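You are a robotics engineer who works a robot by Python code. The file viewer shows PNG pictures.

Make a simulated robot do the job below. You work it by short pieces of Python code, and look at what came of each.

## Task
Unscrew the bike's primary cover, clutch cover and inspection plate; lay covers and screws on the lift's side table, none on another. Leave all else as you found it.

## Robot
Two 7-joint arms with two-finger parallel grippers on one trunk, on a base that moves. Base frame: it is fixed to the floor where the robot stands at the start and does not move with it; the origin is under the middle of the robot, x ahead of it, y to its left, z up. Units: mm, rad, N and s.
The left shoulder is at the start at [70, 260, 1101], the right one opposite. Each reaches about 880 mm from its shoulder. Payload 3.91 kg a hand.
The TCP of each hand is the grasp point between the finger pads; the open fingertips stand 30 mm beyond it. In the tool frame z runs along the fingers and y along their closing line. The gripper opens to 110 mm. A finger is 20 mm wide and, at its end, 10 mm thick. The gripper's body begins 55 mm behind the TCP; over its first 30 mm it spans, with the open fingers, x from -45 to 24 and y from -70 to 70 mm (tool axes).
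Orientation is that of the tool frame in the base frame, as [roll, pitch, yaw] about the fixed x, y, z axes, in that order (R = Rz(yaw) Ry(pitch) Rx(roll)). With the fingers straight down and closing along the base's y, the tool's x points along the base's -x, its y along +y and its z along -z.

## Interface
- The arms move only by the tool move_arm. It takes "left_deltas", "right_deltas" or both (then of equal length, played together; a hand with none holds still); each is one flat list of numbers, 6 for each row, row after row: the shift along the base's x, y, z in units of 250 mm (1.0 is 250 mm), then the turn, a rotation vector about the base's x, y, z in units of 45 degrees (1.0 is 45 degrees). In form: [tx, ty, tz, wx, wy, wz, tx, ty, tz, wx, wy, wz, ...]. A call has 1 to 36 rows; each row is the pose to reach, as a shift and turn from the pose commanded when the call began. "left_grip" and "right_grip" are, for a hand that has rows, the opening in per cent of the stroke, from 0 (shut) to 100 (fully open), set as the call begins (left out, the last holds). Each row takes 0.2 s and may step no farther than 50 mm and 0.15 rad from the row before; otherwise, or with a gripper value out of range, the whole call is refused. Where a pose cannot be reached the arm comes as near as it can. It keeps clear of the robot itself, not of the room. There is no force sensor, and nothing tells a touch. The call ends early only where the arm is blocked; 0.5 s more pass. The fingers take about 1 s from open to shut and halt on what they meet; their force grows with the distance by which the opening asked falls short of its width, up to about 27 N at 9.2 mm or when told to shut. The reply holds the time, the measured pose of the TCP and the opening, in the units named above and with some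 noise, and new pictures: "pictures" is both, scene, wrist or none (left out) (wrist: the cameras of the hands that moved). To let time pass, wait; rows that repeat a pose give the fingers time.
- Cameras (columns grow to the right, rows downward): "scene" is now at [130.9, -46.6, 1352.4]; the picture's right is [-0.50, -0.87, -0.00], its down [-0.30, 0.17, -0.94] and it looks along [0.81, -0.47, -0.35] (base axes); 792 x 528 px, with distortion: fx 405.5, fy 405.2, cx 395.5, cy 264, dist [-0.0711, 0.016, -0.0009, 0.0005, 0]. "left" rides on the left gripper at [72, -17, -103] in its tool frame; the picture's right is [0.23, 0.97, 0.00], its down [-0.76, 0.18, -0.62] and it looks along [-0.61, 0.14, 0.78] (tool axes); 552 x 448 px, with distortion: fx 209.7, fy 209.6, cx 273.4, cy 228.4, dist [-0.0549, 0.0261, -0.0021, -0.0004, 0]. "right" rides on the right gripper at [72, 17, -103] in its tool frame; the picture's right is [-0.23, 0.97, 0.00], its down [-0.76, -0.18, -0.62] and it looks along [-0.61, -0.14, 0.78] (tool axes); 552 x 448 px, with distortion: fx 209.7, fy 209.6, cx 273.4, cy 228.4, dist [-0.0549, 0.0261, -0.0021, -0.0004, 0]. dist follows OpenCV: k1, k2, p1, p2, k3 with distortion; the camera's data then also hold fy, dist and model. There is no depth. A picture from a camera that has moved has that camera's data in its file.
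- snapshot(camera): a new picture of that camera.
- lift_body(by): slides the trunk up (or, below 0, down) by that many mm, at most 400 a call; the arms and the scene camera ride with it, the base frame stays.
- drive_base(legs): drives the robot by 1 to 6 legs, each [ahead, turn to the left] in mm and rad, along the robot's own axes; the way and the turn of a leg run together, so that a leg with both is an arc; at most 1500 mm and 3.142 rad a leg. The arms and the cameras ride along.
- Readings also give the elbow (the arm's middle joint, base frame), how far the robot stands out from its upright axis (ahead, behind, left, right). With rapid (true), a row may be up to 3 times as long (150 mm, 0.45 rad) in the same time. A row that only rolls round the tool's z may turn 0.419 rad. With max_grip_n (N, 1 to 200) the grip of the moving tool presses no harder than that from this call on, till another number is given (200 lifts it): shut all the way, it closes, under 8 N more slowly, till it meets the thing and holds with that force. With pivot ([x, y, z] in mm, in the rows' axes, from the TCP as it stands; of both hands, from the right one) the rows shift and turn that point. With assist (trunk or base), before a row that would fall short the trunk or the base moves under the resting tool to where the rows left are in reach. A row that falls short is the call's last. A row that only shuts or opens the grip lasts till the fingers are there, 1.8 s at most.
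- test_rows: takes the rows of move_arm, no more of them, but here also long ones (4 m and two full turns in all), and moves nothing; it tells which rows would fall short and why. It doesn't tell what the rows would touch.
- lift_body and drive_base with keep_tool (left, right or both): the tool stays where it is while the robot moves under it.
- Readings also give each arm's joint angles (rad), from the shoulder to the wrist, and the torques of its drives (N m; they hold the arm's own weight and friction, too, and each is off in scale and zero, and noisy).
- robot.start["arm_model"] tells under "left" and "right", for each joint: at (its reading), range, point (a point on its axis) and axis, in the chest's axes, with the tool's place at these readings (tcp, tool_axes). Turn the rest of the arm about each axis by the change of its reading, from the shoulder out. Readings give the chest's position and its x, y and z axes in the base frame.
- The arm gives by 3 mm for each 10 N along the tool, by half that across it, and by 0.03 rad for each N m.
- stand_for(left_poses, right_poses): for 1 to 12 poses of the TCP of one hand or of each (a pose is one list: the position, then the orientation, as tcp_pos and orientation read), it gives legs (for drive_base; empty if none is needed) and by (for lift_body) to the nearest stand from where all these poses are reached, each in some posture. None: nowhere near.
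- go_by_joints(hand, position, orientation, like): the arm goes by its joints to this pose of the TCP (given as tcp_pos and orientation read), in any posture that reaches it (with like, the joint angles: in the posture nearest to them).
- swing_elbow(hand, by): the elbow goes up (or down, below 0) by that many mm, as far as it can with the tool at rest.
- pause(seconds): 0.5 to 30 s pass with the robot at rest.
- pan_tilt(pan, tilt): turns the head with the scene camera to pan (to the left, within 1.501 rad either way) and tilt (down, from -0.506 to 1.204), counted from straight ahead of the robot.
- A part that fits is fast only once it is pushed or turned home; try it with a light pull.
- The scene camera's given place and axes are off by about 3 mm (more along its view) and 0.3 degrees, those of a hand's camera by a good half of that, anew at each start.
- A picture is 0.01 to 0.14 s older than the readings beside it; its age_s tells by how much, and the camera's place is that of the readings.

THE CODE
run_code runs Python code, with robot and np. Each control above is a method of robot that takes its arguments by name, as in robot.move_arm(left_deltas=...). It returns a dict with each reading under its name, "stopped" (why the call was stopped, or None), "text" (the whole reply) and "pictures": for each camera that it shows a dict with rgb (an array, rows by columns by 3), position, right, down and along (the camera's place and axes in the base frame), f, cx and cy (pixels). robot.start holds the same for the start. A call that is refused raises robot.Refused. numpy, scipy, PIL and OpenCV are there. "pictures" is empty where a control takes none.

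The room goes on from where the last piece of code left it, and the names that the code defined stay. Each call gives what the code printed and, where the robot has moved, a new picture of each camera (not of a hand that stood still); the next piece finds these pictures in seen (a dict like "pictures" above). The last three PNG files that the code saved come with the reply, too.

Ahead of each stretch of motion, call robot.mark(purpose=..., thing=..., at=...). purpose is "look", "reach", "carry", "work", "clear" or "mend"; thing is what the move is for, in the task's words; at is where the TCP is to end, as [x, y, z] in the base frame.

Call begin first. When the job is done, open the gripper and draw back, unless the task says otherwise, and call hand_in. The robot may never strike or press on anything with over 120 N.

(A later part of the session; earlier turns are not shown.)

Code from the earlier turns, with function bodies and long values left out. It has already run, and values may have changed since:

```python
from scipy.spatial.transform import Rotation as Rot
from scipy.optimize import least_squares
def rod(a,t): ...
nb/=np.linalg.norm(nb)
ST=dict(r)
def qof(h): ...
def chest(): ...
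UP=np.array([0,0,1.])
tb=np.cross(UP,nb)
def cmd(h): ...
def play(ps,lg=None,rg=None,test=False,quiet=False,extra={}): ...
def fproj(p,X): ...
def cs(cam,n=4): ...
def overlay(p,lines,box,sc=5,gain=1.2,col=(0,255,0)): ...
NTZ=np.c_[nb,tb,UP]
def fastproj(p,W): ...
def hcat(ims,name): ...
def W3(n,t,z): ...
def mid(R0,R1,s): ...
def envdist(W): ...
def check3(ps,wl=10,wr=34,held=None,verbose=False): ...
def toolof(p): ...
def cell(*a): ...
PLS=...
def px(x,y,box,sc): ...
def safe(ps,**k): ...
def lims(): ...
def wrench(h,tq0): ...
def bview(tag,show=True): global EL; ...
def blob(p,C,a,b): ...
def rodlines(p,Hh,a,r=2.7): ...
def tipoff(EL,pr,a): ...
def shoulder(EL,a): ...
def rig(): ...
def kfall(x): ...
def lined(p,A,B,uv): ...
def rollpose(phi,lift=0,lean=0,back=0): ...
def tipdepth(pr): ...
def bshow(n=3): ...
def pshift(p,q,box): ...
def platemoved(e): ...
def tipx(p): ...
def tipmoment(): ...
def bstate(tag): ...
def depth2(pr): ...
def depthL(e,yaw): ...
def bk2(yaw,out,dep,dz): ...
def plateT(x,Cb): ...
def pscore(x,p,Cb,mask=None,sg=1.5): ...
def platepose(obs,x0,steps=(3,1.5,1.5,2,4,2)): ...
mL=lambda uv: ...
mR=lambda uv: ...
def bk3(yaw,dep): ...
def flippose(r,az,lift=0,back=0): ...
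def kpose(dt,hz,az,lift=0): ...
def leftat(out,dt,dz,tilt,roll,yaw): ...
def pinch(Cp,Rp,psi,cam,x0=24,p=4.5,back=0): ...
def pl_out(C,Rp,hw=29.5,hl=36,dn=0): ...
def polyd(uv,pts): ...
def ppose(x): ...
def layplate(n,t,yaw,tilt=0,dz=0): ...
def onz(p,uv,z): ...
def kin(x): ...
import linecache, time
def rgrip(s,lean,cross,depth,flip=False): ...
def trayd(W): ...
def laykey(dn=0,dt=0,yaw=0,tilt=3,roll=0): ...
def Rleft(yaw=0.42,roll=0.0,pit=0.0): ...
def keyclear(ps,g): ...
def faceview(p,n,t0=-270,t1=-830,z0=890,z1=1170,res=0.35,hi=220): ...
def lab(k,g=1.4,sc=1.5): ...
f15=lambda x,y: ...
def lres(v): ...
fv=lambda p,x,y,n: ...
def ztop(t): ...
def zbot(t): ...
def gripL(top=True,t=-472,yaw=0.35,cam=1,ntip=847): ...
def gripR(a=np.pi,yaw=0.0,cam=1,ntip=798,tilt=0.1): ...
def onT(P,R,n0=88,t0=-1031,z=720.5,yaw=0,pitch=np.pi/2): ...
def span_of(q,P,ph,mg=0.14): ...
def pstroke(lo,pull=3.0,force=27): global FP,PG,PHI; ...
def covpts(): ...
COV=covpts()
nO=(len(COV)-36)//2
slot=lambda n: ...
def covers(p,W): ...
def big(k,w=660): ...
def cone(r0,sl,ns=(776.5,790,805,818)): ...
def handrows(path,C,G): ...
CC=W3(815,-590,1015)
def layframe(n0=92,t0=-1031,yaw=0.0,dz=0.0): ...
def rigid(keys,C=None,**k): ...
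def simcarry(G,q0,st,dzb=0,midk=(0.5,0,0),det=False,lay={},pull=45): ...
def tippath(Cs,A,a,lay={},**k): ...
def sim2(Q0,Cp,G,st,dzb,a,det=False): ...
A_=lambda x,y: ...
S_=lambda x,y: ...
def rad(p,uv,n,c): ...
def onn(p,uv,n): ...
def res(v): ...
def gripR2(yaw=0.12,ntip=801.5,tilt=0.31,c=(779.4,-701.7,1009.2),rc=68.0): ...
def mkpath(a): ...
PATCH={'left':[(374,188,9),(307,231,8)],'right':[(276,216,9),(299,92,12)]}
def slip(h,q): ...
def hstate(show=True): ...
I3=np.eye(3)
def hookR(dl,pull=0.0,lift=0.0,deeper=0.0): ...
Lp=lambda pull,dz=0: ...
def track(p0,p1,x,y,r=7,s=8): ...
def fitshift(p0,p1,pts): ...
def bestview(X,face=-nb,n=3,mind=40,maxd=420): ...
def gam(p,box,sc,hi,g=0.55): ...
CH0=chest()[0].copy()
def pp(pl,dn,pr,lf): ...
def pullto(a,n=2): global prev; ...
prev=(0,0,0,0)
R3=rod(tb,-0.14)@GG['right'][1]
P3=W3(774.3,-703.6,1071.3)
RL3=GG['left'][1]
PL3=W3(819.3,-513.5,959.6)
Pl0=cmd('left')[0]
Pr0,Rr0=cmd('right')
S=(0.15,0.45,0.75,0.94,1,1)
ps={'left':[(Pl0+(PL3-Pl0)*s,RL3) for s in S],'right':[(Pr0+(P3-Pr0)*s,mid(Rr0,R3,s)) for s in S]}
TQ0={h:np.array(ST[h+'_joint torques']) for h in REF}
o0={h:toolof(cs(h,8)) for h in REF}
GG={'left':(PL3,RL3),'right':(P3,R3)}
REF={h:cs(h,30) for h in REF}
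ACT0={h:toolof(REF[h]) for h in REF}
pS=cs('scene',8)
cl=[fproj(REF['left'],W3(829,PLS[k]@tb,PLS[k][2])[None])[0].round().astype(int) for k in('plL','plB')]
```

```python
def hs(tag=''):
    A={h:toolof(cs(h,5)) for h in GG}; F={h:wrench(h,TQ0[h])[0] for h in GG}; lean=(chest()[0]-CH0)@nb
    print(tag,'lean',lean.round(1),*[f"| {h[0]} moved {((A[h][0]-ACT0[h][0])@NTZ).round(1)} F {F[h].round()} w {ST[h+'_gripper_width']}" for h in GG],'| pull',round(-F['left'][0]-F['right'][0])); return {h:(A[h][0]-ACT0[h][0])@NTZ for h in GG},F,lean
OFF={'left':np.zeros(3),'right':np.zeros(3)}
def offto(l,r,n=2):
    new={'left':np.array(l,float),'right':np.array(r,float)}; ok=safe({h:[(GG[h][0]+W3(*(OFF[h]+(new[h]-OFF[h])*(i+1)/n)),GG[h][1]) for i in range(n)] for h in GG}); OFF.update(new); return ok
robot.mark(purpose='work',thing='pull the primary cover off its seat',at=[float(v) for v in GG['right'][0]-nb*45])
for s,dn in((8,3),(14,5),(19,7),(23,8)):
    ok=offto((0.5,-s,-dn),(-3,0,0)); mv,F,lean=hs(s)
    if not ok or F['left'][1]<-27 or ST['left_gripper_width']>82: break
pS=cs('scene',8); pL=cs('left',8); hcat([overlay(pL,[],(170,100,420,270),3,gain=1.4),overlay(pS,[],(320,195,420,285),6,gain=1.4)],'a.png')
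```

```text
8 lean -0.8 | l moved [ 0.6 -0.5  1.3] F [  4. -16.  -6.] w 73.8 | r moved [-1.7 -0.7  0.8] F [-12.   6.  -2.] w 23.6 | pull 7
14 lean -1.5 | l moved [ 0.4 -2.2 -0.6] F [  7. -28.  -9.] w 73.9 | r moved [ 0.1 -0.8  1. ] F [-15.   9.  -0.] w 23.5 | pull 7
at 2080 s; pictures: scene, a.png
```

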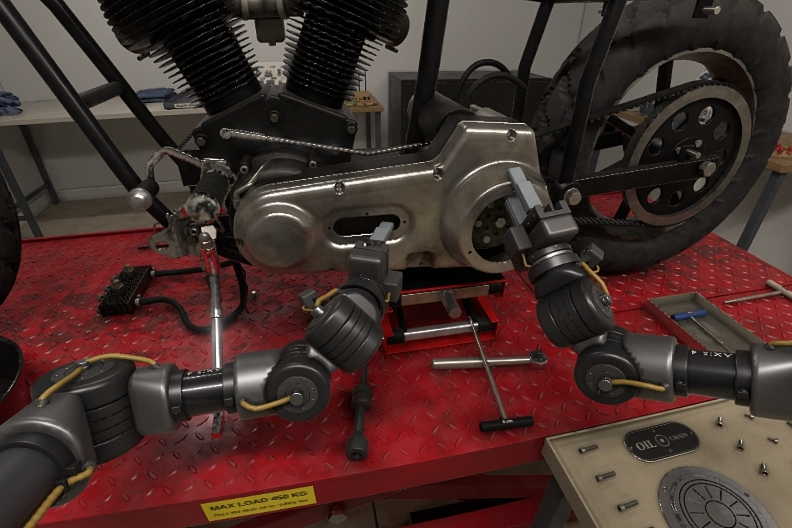

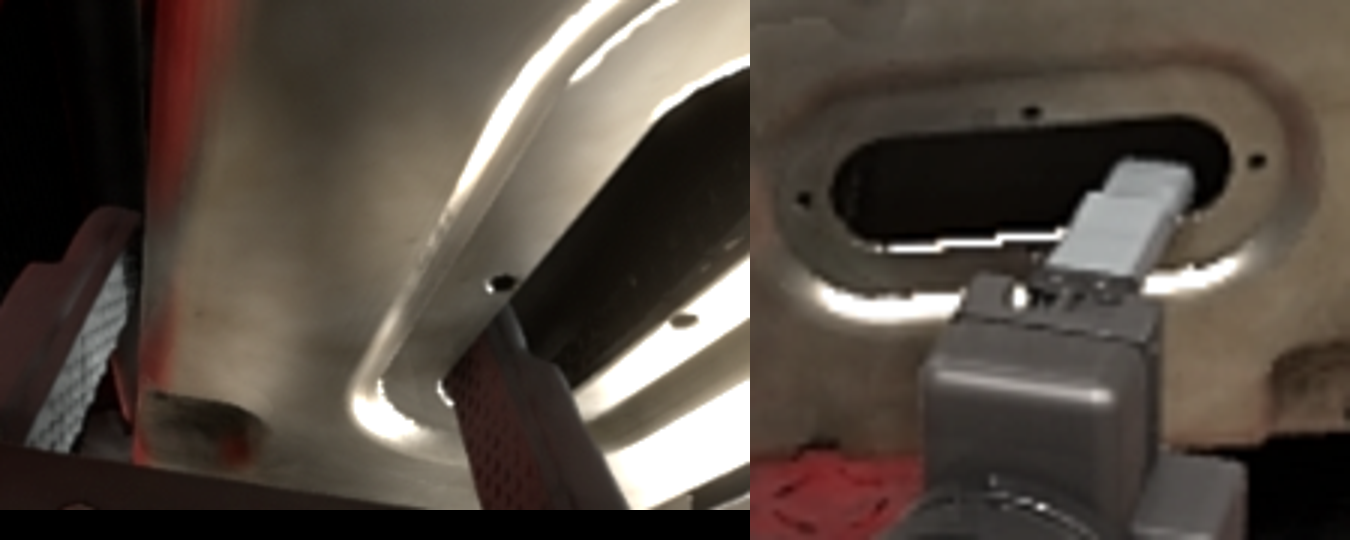

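```python
for l,r in(((-7,-17,-11),(-8,0,3)),((-12,-18,-14),(-12,0,6.5)),((-16,-19,-17),(-15,0,9)),((-19,-19,-19),(-17.5,0,11)),((-22,-19,-21),(-20,0,13)),((-24,-19,-22),(-22,0,14.5))):
    ok=offto(l,r); mv,F,lean=hs(l[0])
    if not ok or min(mv['left'][0],mv['right'][0])<-5.5 or lean>14 or ST['left_gripper_width']>80 or ST['right_gripper_width']>27: break
mv_,lag=hstate(); pS=cs('scene',8); overlay(pS,[],(215,100,575,295),4,gain=1.3).save('a.png')
```

```text
-7 lean 1.2 | l moved [-0.6 -2.6  0.1] F [ -3. -32. -22.] w 74.2 | r moved [-1.3  0.5  0.2] F [-26.   9.   4.] w 23.2 | pull 30
-12 lean 1.8 | l moved [ 0.5 -2.   0. ] F [-12. -34. -31.] w 74.3 | r moved [-2.8 -0.   0. ] F [-34.   9.   7.] w 22.4 | pull 46
-16 lean 3.6 | l moved [-0.6 -2.4 -0.9] F [-20. -34. -38.] w 74.5 | r moved [-3.3  0.8  1.1] F [-42.   8.  11.] w 22.3 | pull 62
-19 lean 1.7 | l moved [-16.9 -15.6 -22.2] F [-0. -5.  5.] w 75.3 | r moved [-15.9   1.9   1.6] F [-3.  2. 14.] w 22.8 | pull 4
  l TCP [ 801.8 -528.2  937.3] lag [ 1.5  4.3 -3.3] F [-0.5 -5.1  4.7] w 75.3 slip [(-6.5, 7.0, 0.67), (-5.25, 8.5, 0.74)]
  r TCP [ 758.5 -703.4 1071.5] lag [  1.7   0.2 -10.8] F [-3.4  1.8 14. ] w 22.8 slip [(1.0, -6.75, 0.4), (12.0, 10.75, 0.39)]
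at 2084 s; pictures: scene, right, left, a.png
```

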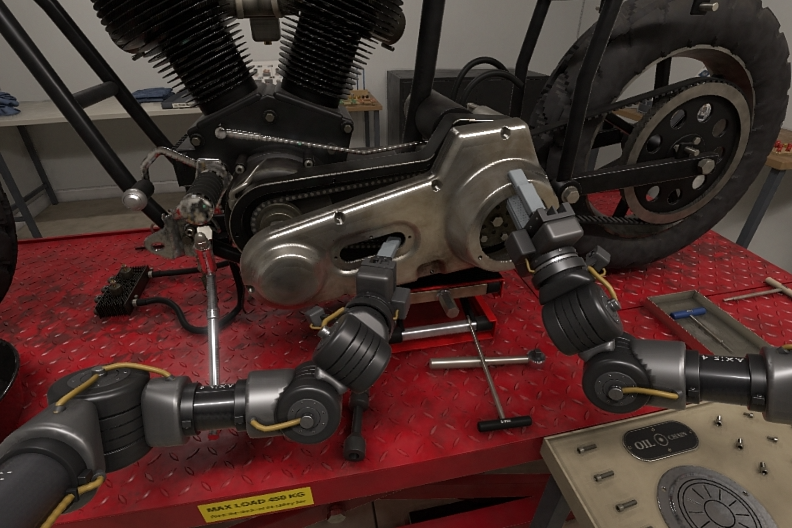

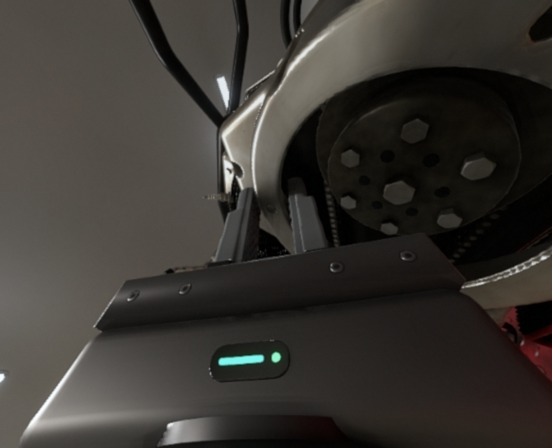

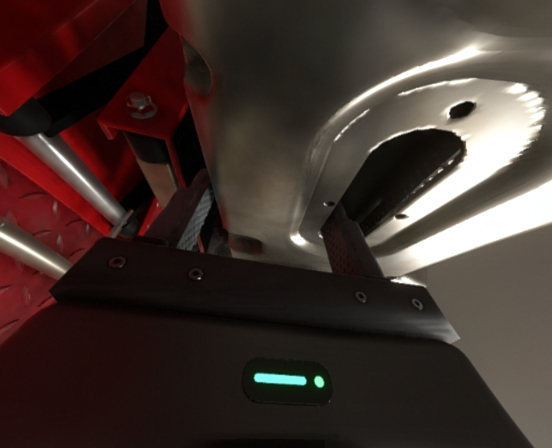

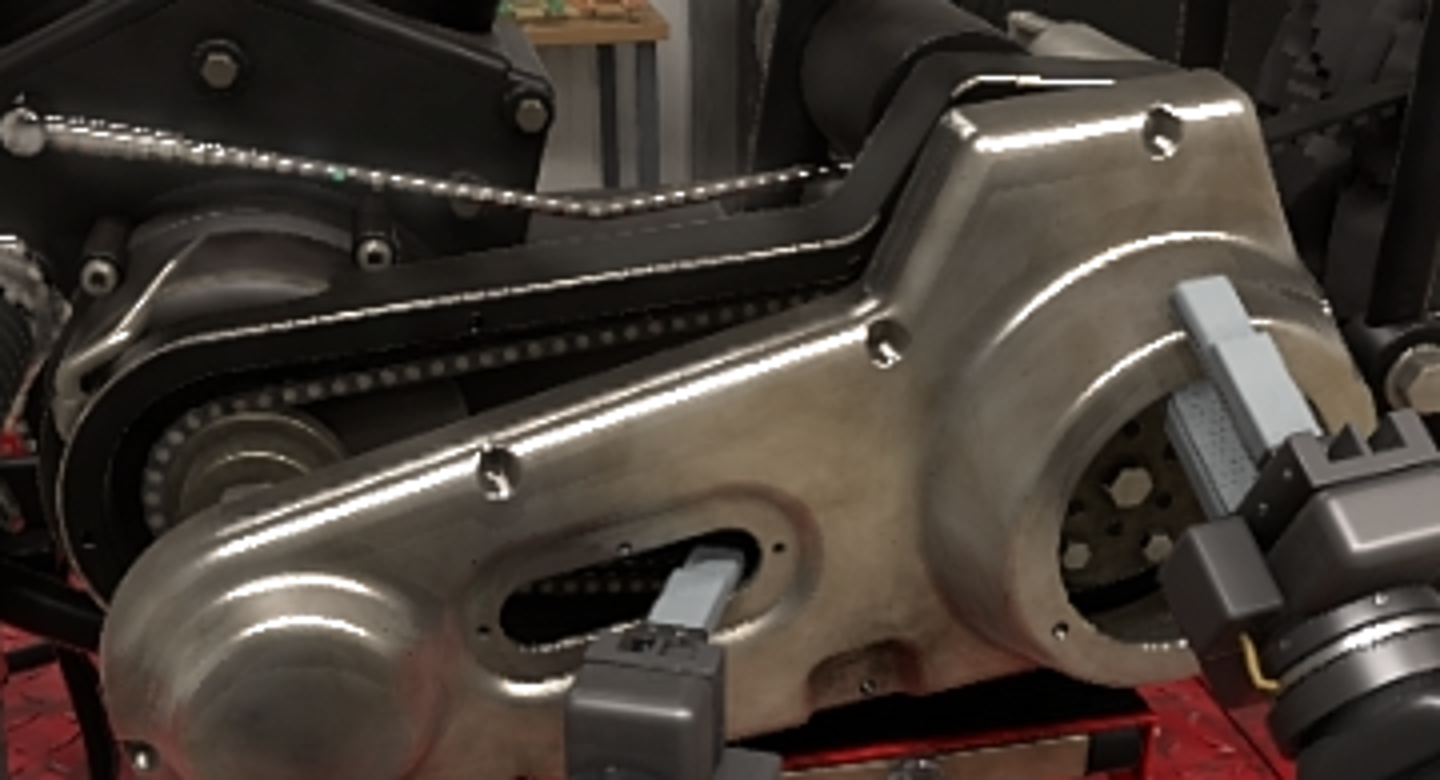

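```python
robot.mark(purpose='carry',thing='primary cover, off the bike',at=[float(v) for v in GG['right'][0]-nb*45])
ok=offto((-23,-11,-8),(-21,0,7),n=3); mv,F,lean=hs('half')
if ok and max(np.abs(F[h]).max() for h in F)<28: ok=offto((-27,-3,2),(-25,0,4),n=3); mv,F,lean=hs('level')
mv_,lag=hstate(); pS=cs('scene',12); o=hstate.o
overlay(pS,[list(COV[nO:2*nO]-nb*26)+[COV[nO]-nb*26],list(COV[2*nO:2*nO+24]-nb*23)],(215,100,575,310),4,gain=1.3).save('a.png')
hcat([overlay(REF['left'],[],(170,60,552,270),2,gain=1.4),overlay(o['left'],[],(170,60,552,270),2,gain=1.4)],'b.png'); hcat([overlay(REF['right'],[],(200,20,552,290),2,gain=1.8),overlay(o['right'],[],(200,20,552,290),2,gain=1.8)],'c.png')
```

```text
half lean 1.9 | l moved [-22.6 -11.6 -12.9] F [-1. -4. 13.] w 75.3 | r moved [-19.7  -1.5   1.8] F [-2.  3.  6.] w 22.4 | pull 4
level lean 1.9 | l moved [-25.4  -1.9  -5. ] F [-0. -4. 14.] w 73.6 | r moved [-24.2  -2.6  -0.2] F [-1.  6.  3.] w 21.5 | pull 1
  l TCP [ 793.3 -514.5  954.4] lag [ 1.   2.  -7.2] F [-0.3 -4.1 13.7] w 73.6 slip [(-12.0, 6.75, 0.35), (3.0, 7.5, 0.39)]
  r TCP [ 750.2 -707.9 1069.7] lag [ 0.9 -4.3 -5.6] F [-0.7  5.7  2.8] w 21.5 slip [(2.5, -7.5, 0.57), (-0.25, -12.0, 0.55)]
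at 2086 s; pictures: scene, right, left, a.png, b.png, c.png
```

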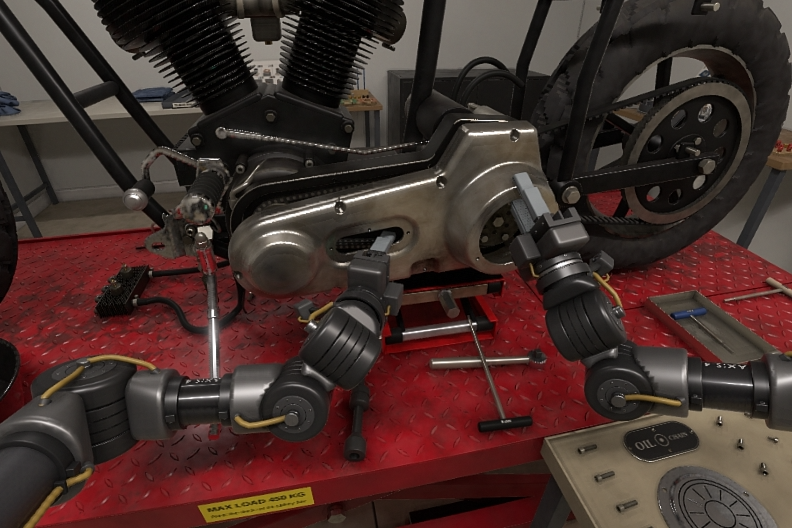

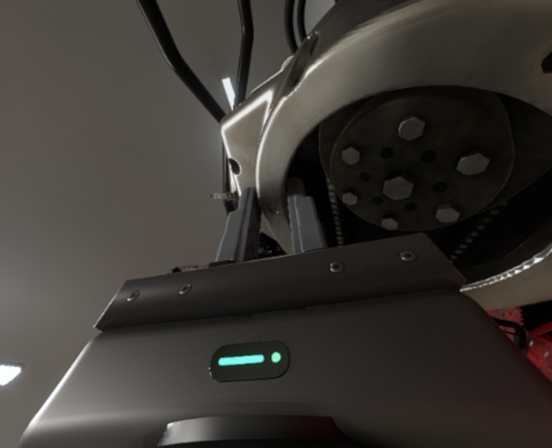

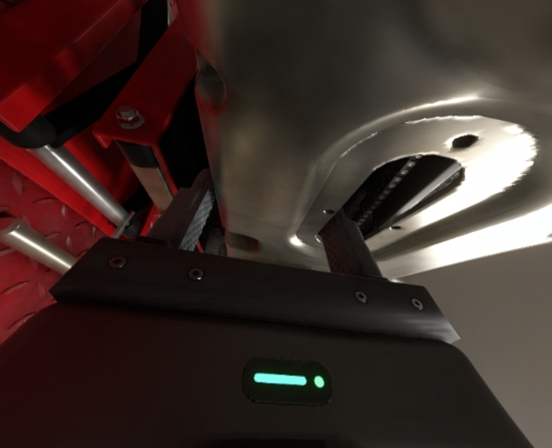

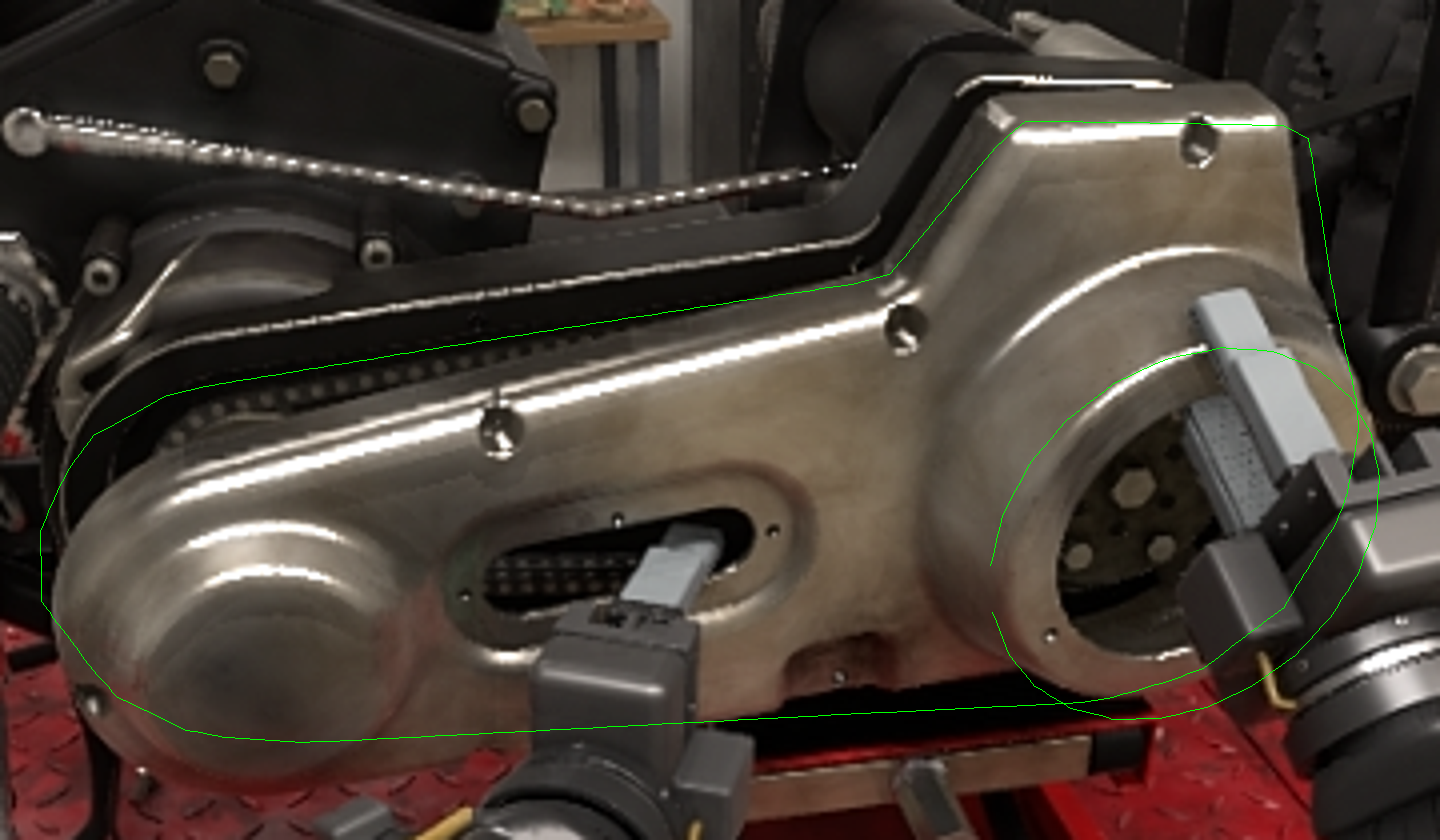

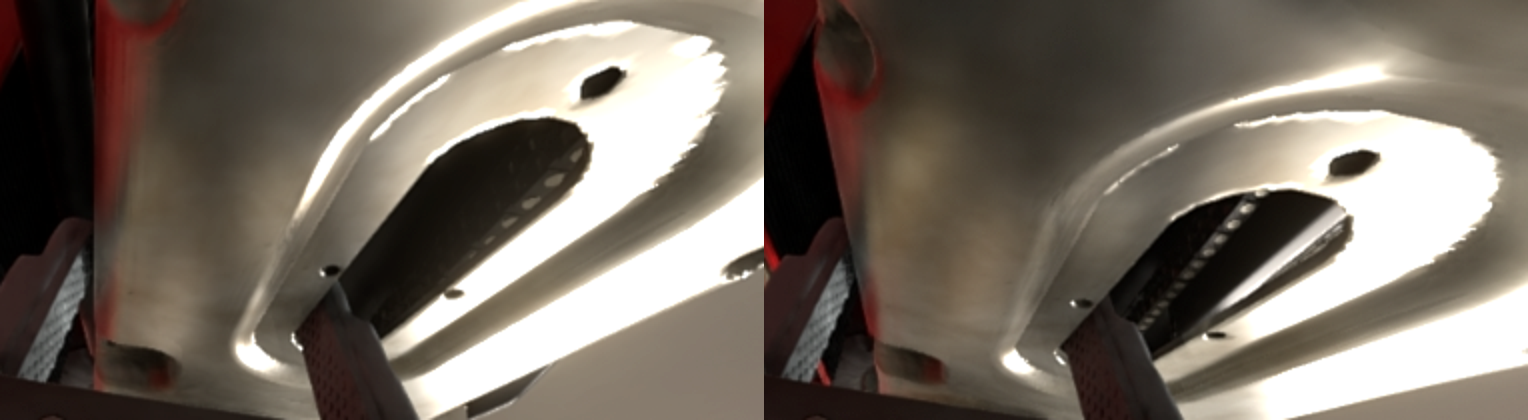

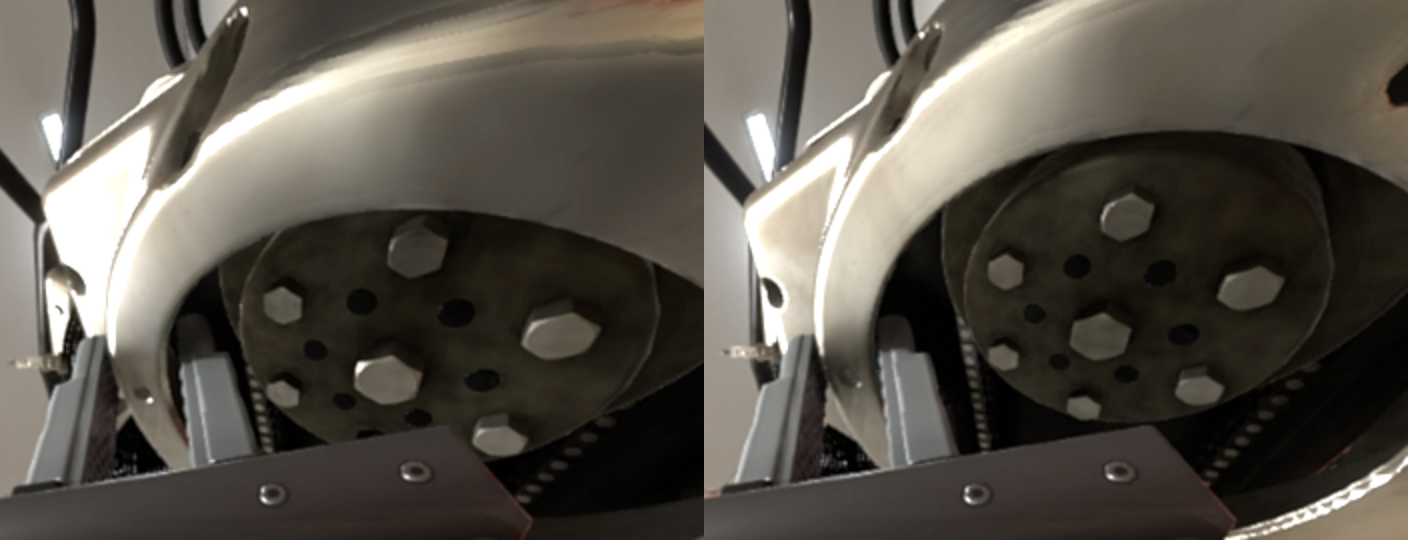

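```python
FT3=dict(plL=W3(831,-434.8,1012.2),plR=W3(831,-552.3,1012.2),plT=W3(831,-493.7,1031.1),plB=W3(831,-493.8,993.6),dT=W3(779.4,-701.7,1075.7),dL=W3(779.4,-644.1,976),dR=W3(779.4,-759.3,976),topmid=W3(826,-454.5,1077),topcorner=W3(826,-601,1089),toprear=W3(826,-711,1141),front=W3(827,-302,1001))
def covfit(obs,x0=None):
    cams=list({id(p):p for p,_,_ in obs}.values())
    def res(v):
        A=Rot.from_rotvec(v[3:6]).as_matrix(); e=[]
        for p,k,uv in obs:
            j=[id(c) for c in cams].index(id(p)); X=v[:3]+A@(FT3[k]-CC)+v[6+3*j:9+3*j]; d=np.linalg.norm(X-np.array(p['position'])); e+=list((fastproj(p,X)-uv)*min(1,d/200))
        return np.r_[e,v[6:]*0.35]
    s=least_squares(res,np.r_[CC if x0 is None else x0[0],np.zeros(3) if x0 is None else Rot.from_matrix(x0[1]).as_rotvec(),np.zeros(3*len(cams))]); print('fit',np.abs(s.fun[:2*len(obs)]).max().round(1),'cam offsets',s.x[6:].round(1)); return s.x[:3],Rot.from_rotvec(s.x[3:6]).as_matrix()
s4=lambda x,y:px(x,y,(215,100),4); l2=lambda x,y:px(x-764,y,(170,60),2); r2=lambda x,y:px(x-704,y,(200,20),2)
obs=[(pS,k,s4(*u_)) for k,u_ in dict(plL=(465,596),plR=(773,530),plT=(618,519),dL=(1050,636),topmid=(500,433),topcorner=(905,330),toprear=(1198,143),front=(92,703)).items()]+[(o['left'],k,l2(*u_)) for k,u_ in dict(plL=(1354,164),plB=(1082,303),plT=(1216,335)).items()]+[(o['right'],k,r2(*u_)) for k,u_ in dict(dT=(850,379),dR=(1402,90)).items()]
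Cn,An=covfit(obs); print('shift',((Cn-CC)@NTZ).round(1),'rot (n,t,z)',(Rot.from_matrix(An).as_rotvec()@NTZ).round(3))
W=(COV[:nO]-CC)@An.T+Cn; q_=W@NTZ; i=q_[:,0].argmax(); print('rim n range',q_[:,0].min().round(),q_[:,0].max().round(),'nearest at',q_[i].round())
def incover(h,Cn,An):
    P,R=hstate.A[h]; Pc=CC+An.T@(P-Cn); Rc_=An.T@R; w=ST[h+'_gripper_width']; print(h,'TCP in cover',(Pc@NTZ).round(1),'z',(Rc_[:,2]@NTZ).round(2),'y',(Rc_[:,1]@NTZ).round(2),'pad tip corners',[((Pc+Rc_@[x,s*w/2,30])@NTZ).round().tolist() for s in(1,-1) for x in(-10,10)]); return Pc,Rc_
GC={h:incover(h,Cn,An) for h in GG}
cv=lambda Cn,An:[list(((COV[a:b]-CC)@An.T+Cn))+[(COV[a]-CC)@An.T+Cn] for a,b in((0,nO),(nO,2*nO),(2*nO,2*nO+24))]
overlay(pS,cv(Cn,An),(215,100,575,310),4,gain=1.3).save('a.png')
```

```text
fit 0.8 cam offsets [ 0.  -0.7 -1.  -0.3  0.8 -0.8  0.3 -0.1  1.8]
shift [-27.9  -4.3  -4.2] rot (n,t,z) [-0.053 -0.087  0.112]
rim n range 791.0 852.0 nearest at [ 852. -782.  955.]
left TCP in cover [ 825.5 -508.2  962.2] z [ 0.84 -0.52 -0.13] y [ 0.09 -0.1   0.99] pad tip corners [[849.0, -536.0, 994.0], [859.0, -519.0, 995.0], [842.0, -529.0, 921.0], [853.0, -512.0, 922.0]]
right TCP in cover [ 770.5 -702.1 1071.5] z [ 0.88 -0.    0.47] y [ 0.47 -0.01 -0.88] pad tip corners [[802.0, -692.0, 1076.0], [802.0, -712.0, 1076.0], [792.0, -692.0, 1095.0], [792.0, -712.0, 1095.0]]
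at 2086 s; pictures: a.png
```

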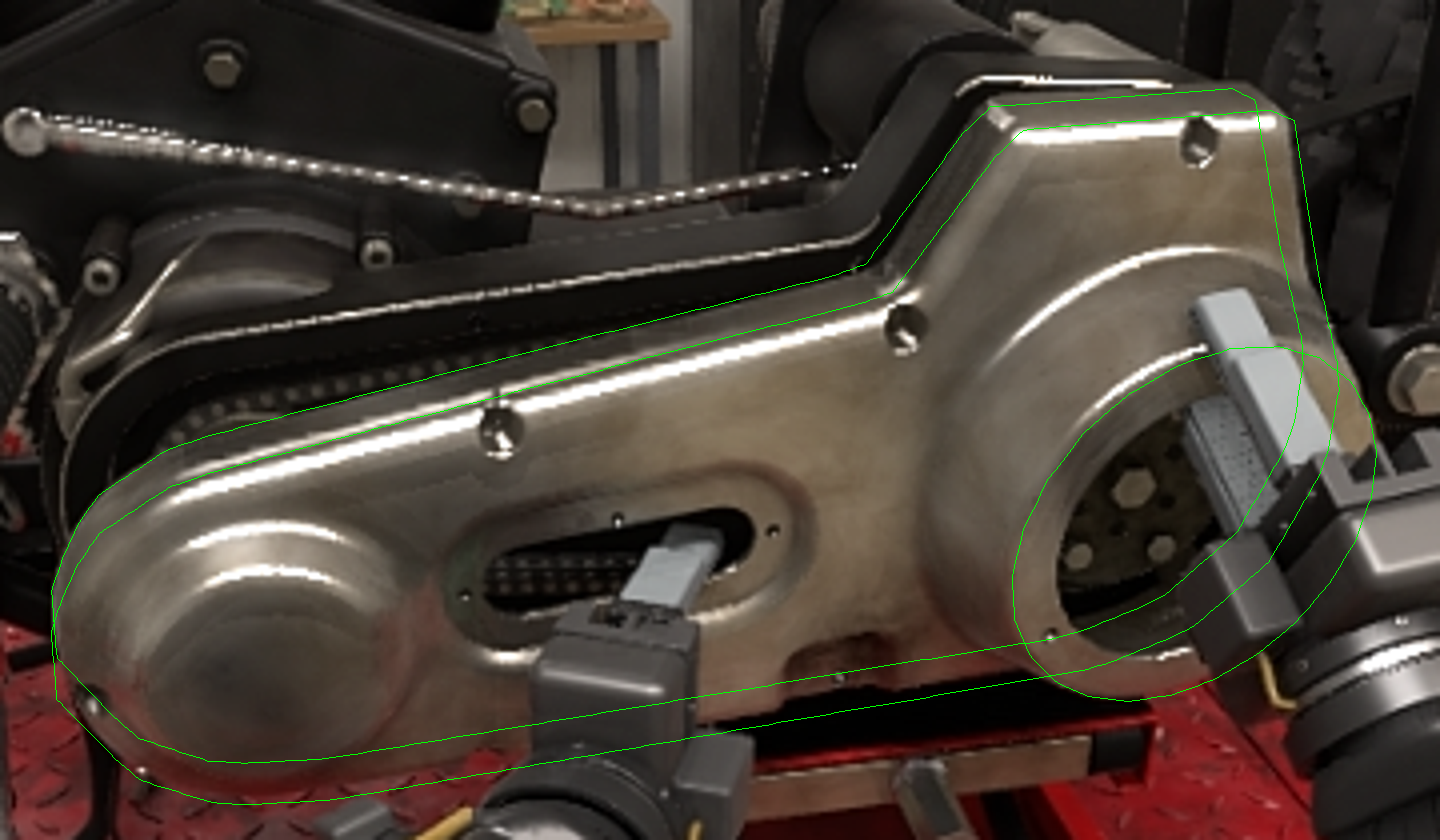

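```python
GF={'left':(W3(820.6,-508.5,959.6),RL3),'right':GC['right']}
OW={'left':W3(0,-0.7,6),'right':W3(-0.5,2,4.5)}; RO={h:hstate.A[h][1].T@cmd(h)[1] for h in GG}; print({h:Rot.from_matrix(RO[h]).as_rotvec().round(3) for h in GG})
def hrows(path,G=None,ow=None):
    G=GF if G is None else G; ow=OW if ow is None else ow; return {h:[(p+A@(G[h][0]-CC)+ow[h],A@G[h][1]) for p,A in path] for h in G}
Ce=CC+W3(-50,-3,-3); ps={'left':[],'right':[]}
for s in(0.08,0.25,0.45,0.65,0.82,0.95,1,1):
    A=mid(An,I3,s); p_=Cn+(Ce-Cn)*min(1,s*1.05); G={h:(GC[h][0]+(GF[h][0]-GC[h][0])*s,mid(GC[h][1],GF[h][1],s)) for h in GG}; r=hrows([(p_,A)],G)
    for h in GG: ps[h].append((r[h][0][0],r[h][0][1]@mid(RO[h],I3,s*0.5)))
m=check3(ps,wl=74,wr=22); print({h:((ps[h][0][0]-cmd(h)[0])@NTZ).round(1) for h in GG})
if min(m[5],m[6])>0.12 and safe(ps):
    mv_,lag=hstate(); pS=cs('scene',12); o=hstate.o; print(qof('left').round(2),qof('right').round(2))
    P,R=hstate.A['right']; Ag=R@GF['right'][1].T; Cg=P-Ag@(GF['right'][0]-CC)
    overlay(pS,cv(Ce,I3),(200,100,600,320),4,gain=1.3).save('a.png')
    hcat([overlay(o['left'],[],(170,60,552,270),2,gain=1.4),overlay(o['right'],[],(200,20,552,290),2,gain=1.8)],'b.png')
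```

```text
{'left': array([-0.013, -0.005,  0.   ]), 'right': array([ 0.014, -0.   , -0.001])}
rows 8 {'arms': 115.0, 'envL': -4.0, 'envR': -16.0, 'forearms': 56.0, 'furn': 87.0, 'mgL': 0.31, 'mgR': 0.17} qL [ 1.22  0.33 -1.65  1.91  1.16 -1.16 -1.16] qR [ 1.37  0.58 -1.79  1.96  1.3  -0.68 -1.01]
{'left': array([-0.9,  1.5, -1. ]), 'right': array([-2. , -2.1, -1.2])}
  l TCP [ 771.7 -511.1  957.7] lag [ 1.1  1.1 -4.9] F [ 0.9 -6.7 10.5] w 72.4 slip [(-11.0, -6.75, 0.3), (-11.25, -12.0, 0.38)]
  r TCP [ 722.6 -706.8 1066.9] lag [ 2.6 -3.7 -6.1] F [-8.5  4.7  4.3] w 20.3 slip [(-12.0, -3.25, 0.34), (-12.0, 1.25, 0.56)]
[ 1.23  0.34 -1.65  1.92  1.1  -1.18 -1.11] [ 1.29  0.6  -1.68  1.96  1.2  -0.64 -1.01]
at 2087 s; pictures: scene, right, left, a.png, b.png
```

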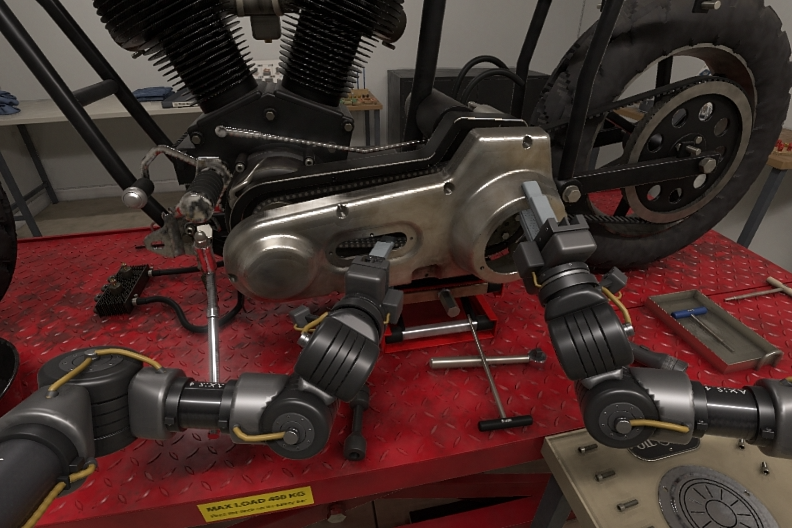

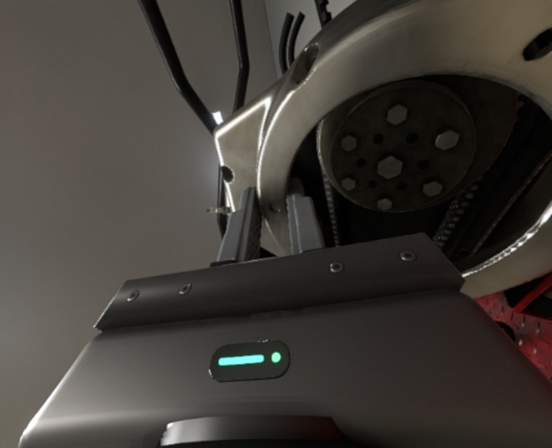

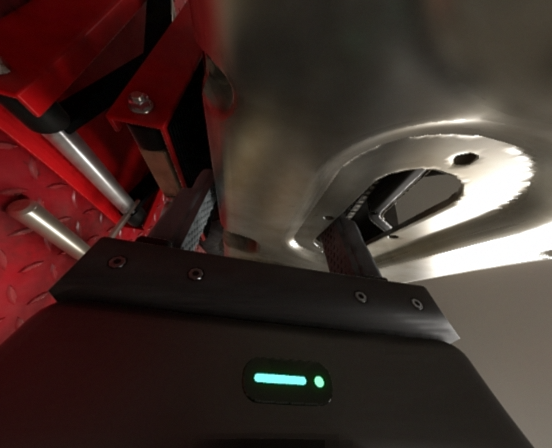

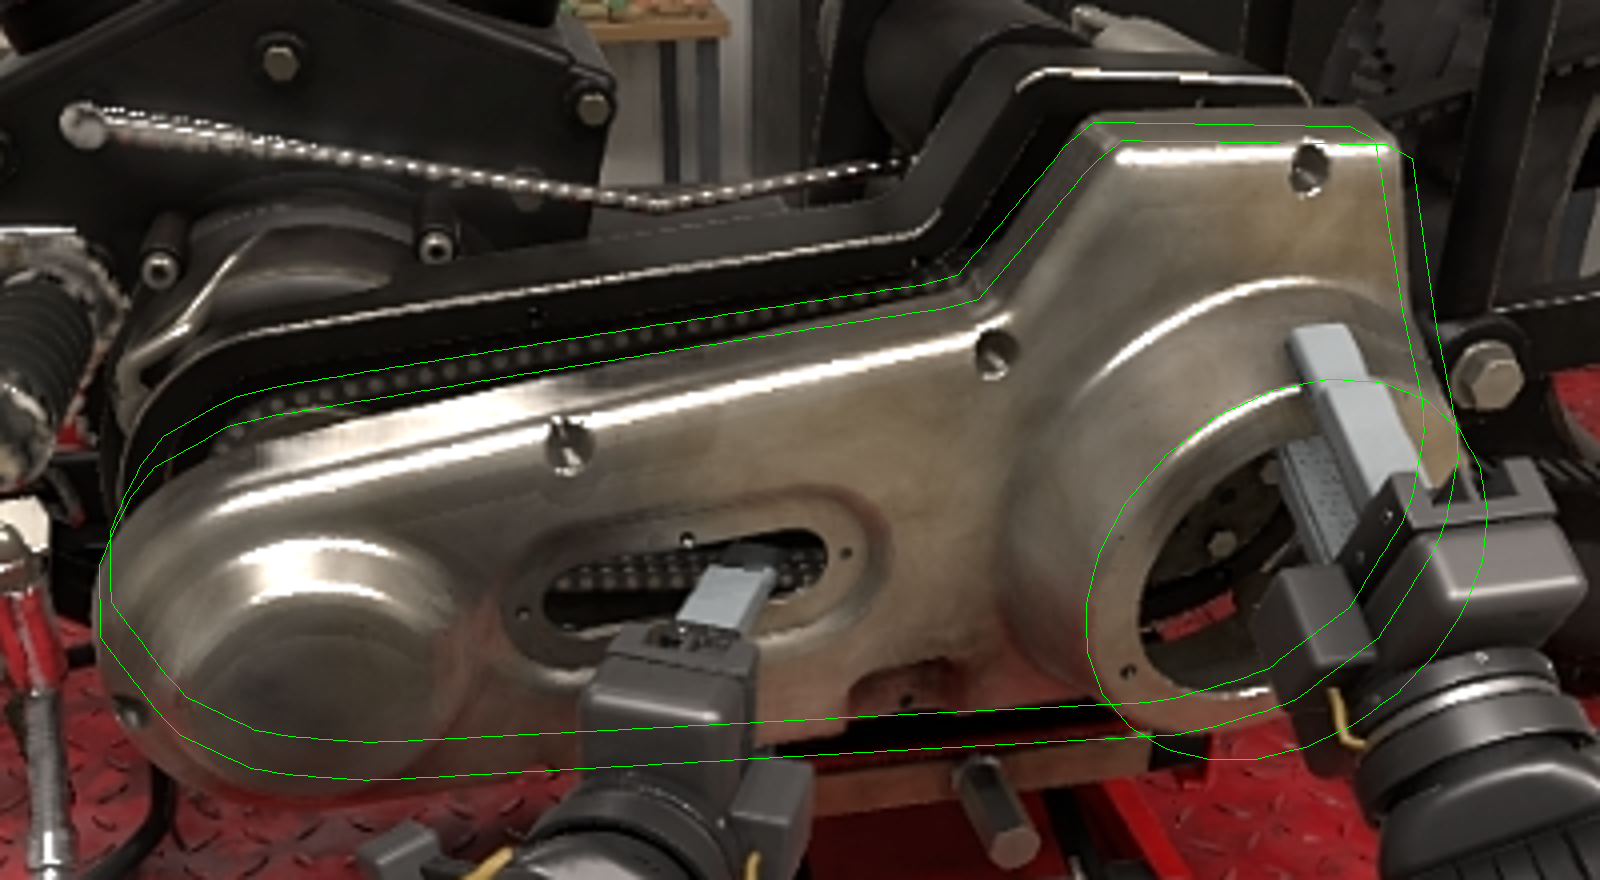

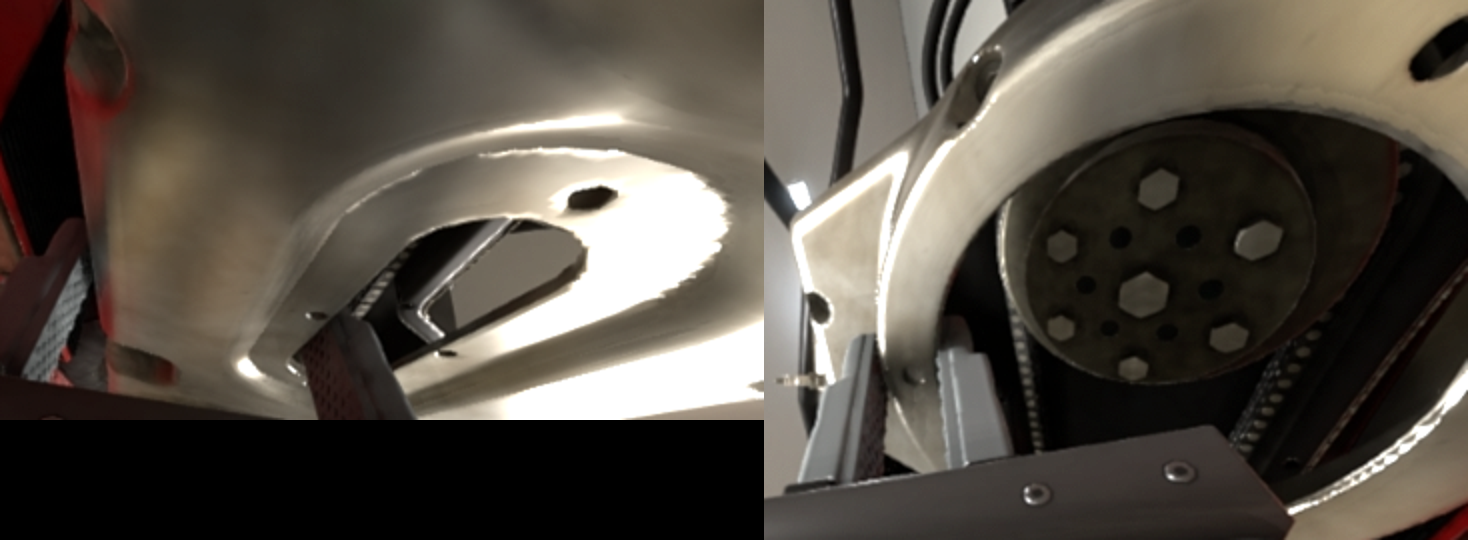

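```python
s4=lambda x,y:px(x,y,(200,100),4); l2=lambda x,y:px(x,y,(170,60),2); r2=lambda x,y:px(x-764,y,(200,20),2)
obs=[(pS,k,s4(*u_)) for k,u_ in dict(plL=(524,613),plR=(846,553),plT=(686,539),dL=(1128,671),topmid=(567,448),topcorner=(996,355),toprear=(1310,168),front=(127,711)).items()]+[(o['left'],k,l2(*u_)) for k,u_ in dict(plL=(590,197),plB=(316,315),plT=(445,354)).items()]+[(o['right'],k,r2(*u_)) for k,u_ in dict(dT=(914,375),dR=(1448,52)).items()]
Cn,An=covfit(obs); print('shift',((Cn-CC)@NTZ).round(1),'rot (n,t,z)',(Rot.from_matrix(An).as_rotvec()@NTZ).round(3))
W=(COV[:nO]-CC)@An.T+Cn; q_=W@NTZ; i=q_[:,0].argmax(); print('rim n range',q_[:,0].min().round(),q_[:,0].max().round(),'nearest at',q_[i].round(),'lowest',q_[:,2].min().round())
GC={h:incover(h,Cn,An) for h in GG}
overlay(pS,cv(Cn,An),(200,100,600,320),4,gain=1.3).save('a.png')
# clearance of the cover to the clutch, the foot peg and the stand while the base backs straight away
hd=ST['robot x, y, heading'][2]; bk=-np.array([np.cos(hd),np.sin(hd),0]); Wc=(COV-CC)@An.T+Cn
for d in(0,15,30,50,80,120,180):
    X=Wc+bk*d; D=envdist(X); q_=X@NTZ; r_=np.hypot(q_[:,1]+701.7,q_[:,2]-1009.2); hub=np.hypot(np.maximum(r_-50,0),np.maximum(805-q_[:,0],0)).min(); bas=np.hypot(np.maximum(r_-80,0),np.maximum(835-q_[:,0],0)).min()
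    print(d,'hub',round(hub),'basket',round(bas),{k:round(D[k].min()) for k in('peg','kick','jack','hex')})
```

```text
fit 1.2 cam offsets [-0.5  0.2 -0.2 -0.3  1.  -0.8  0.8 -1.3  1. ]
shift [-53.6  -3.9  -4.7] rot (n,t,z) [-0.02  -0.126  0.103]
rim n range 765.0 827.0 nearest at [ 827. -769.  942.] lowest 912.0
left TCP in cover [ 827.3 -507.3  962.6] z [ 0.84 -0.53 -0.15] y [ 0.13 -0.07  0.99] pad tip corners [[852.0, -534.0, 994.0], [862.0, -517.0, 994.0], [842.0, -529.0, 922.0], [853.0, -512.0, 922.0]]
right TCP in cover [ 772.  -699.8 1074.5] z [ 0.93 -0.1   0.36] y [ 0.35 -0.05 -0.93] pad tip corners [[805.0, -693.0, 1076.0], [802.0, -713.0, 1076.0], [797.0, -692.0, 1095.0], [795.0, -712.0, 1095.0]]
0 hub 44 basket 17 {'peg': 29, 'kick': 75, 'jack': 26, 'hex': 46}
15 hub 41 basket 26 {'peg': 27, 'kick': 87, 'jack': 30, 'hex': 47}
30 hub 39 basket 38 {'peg': 29, 'kick': 91, 'jack': 38, 'hex': 49}
50 hub 44 basket 57 {'peg': 38, 'kick': 96, 'jack': 54, 'hex': 51}
80 hub 63 basket 86 {'peg': 59, 'kick': 104, 'jack': 80, 'hex': 64}
120 hub 97 basket 124 {'peg': 92, 'kick': 115, 'jack': 117, 'hex': 93}
180 hub 153 basket 182 {'peg': 146, 'kick': 136, 'jack': 173, 'hex': 144}
at 2087 s; pictures: a.png
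```

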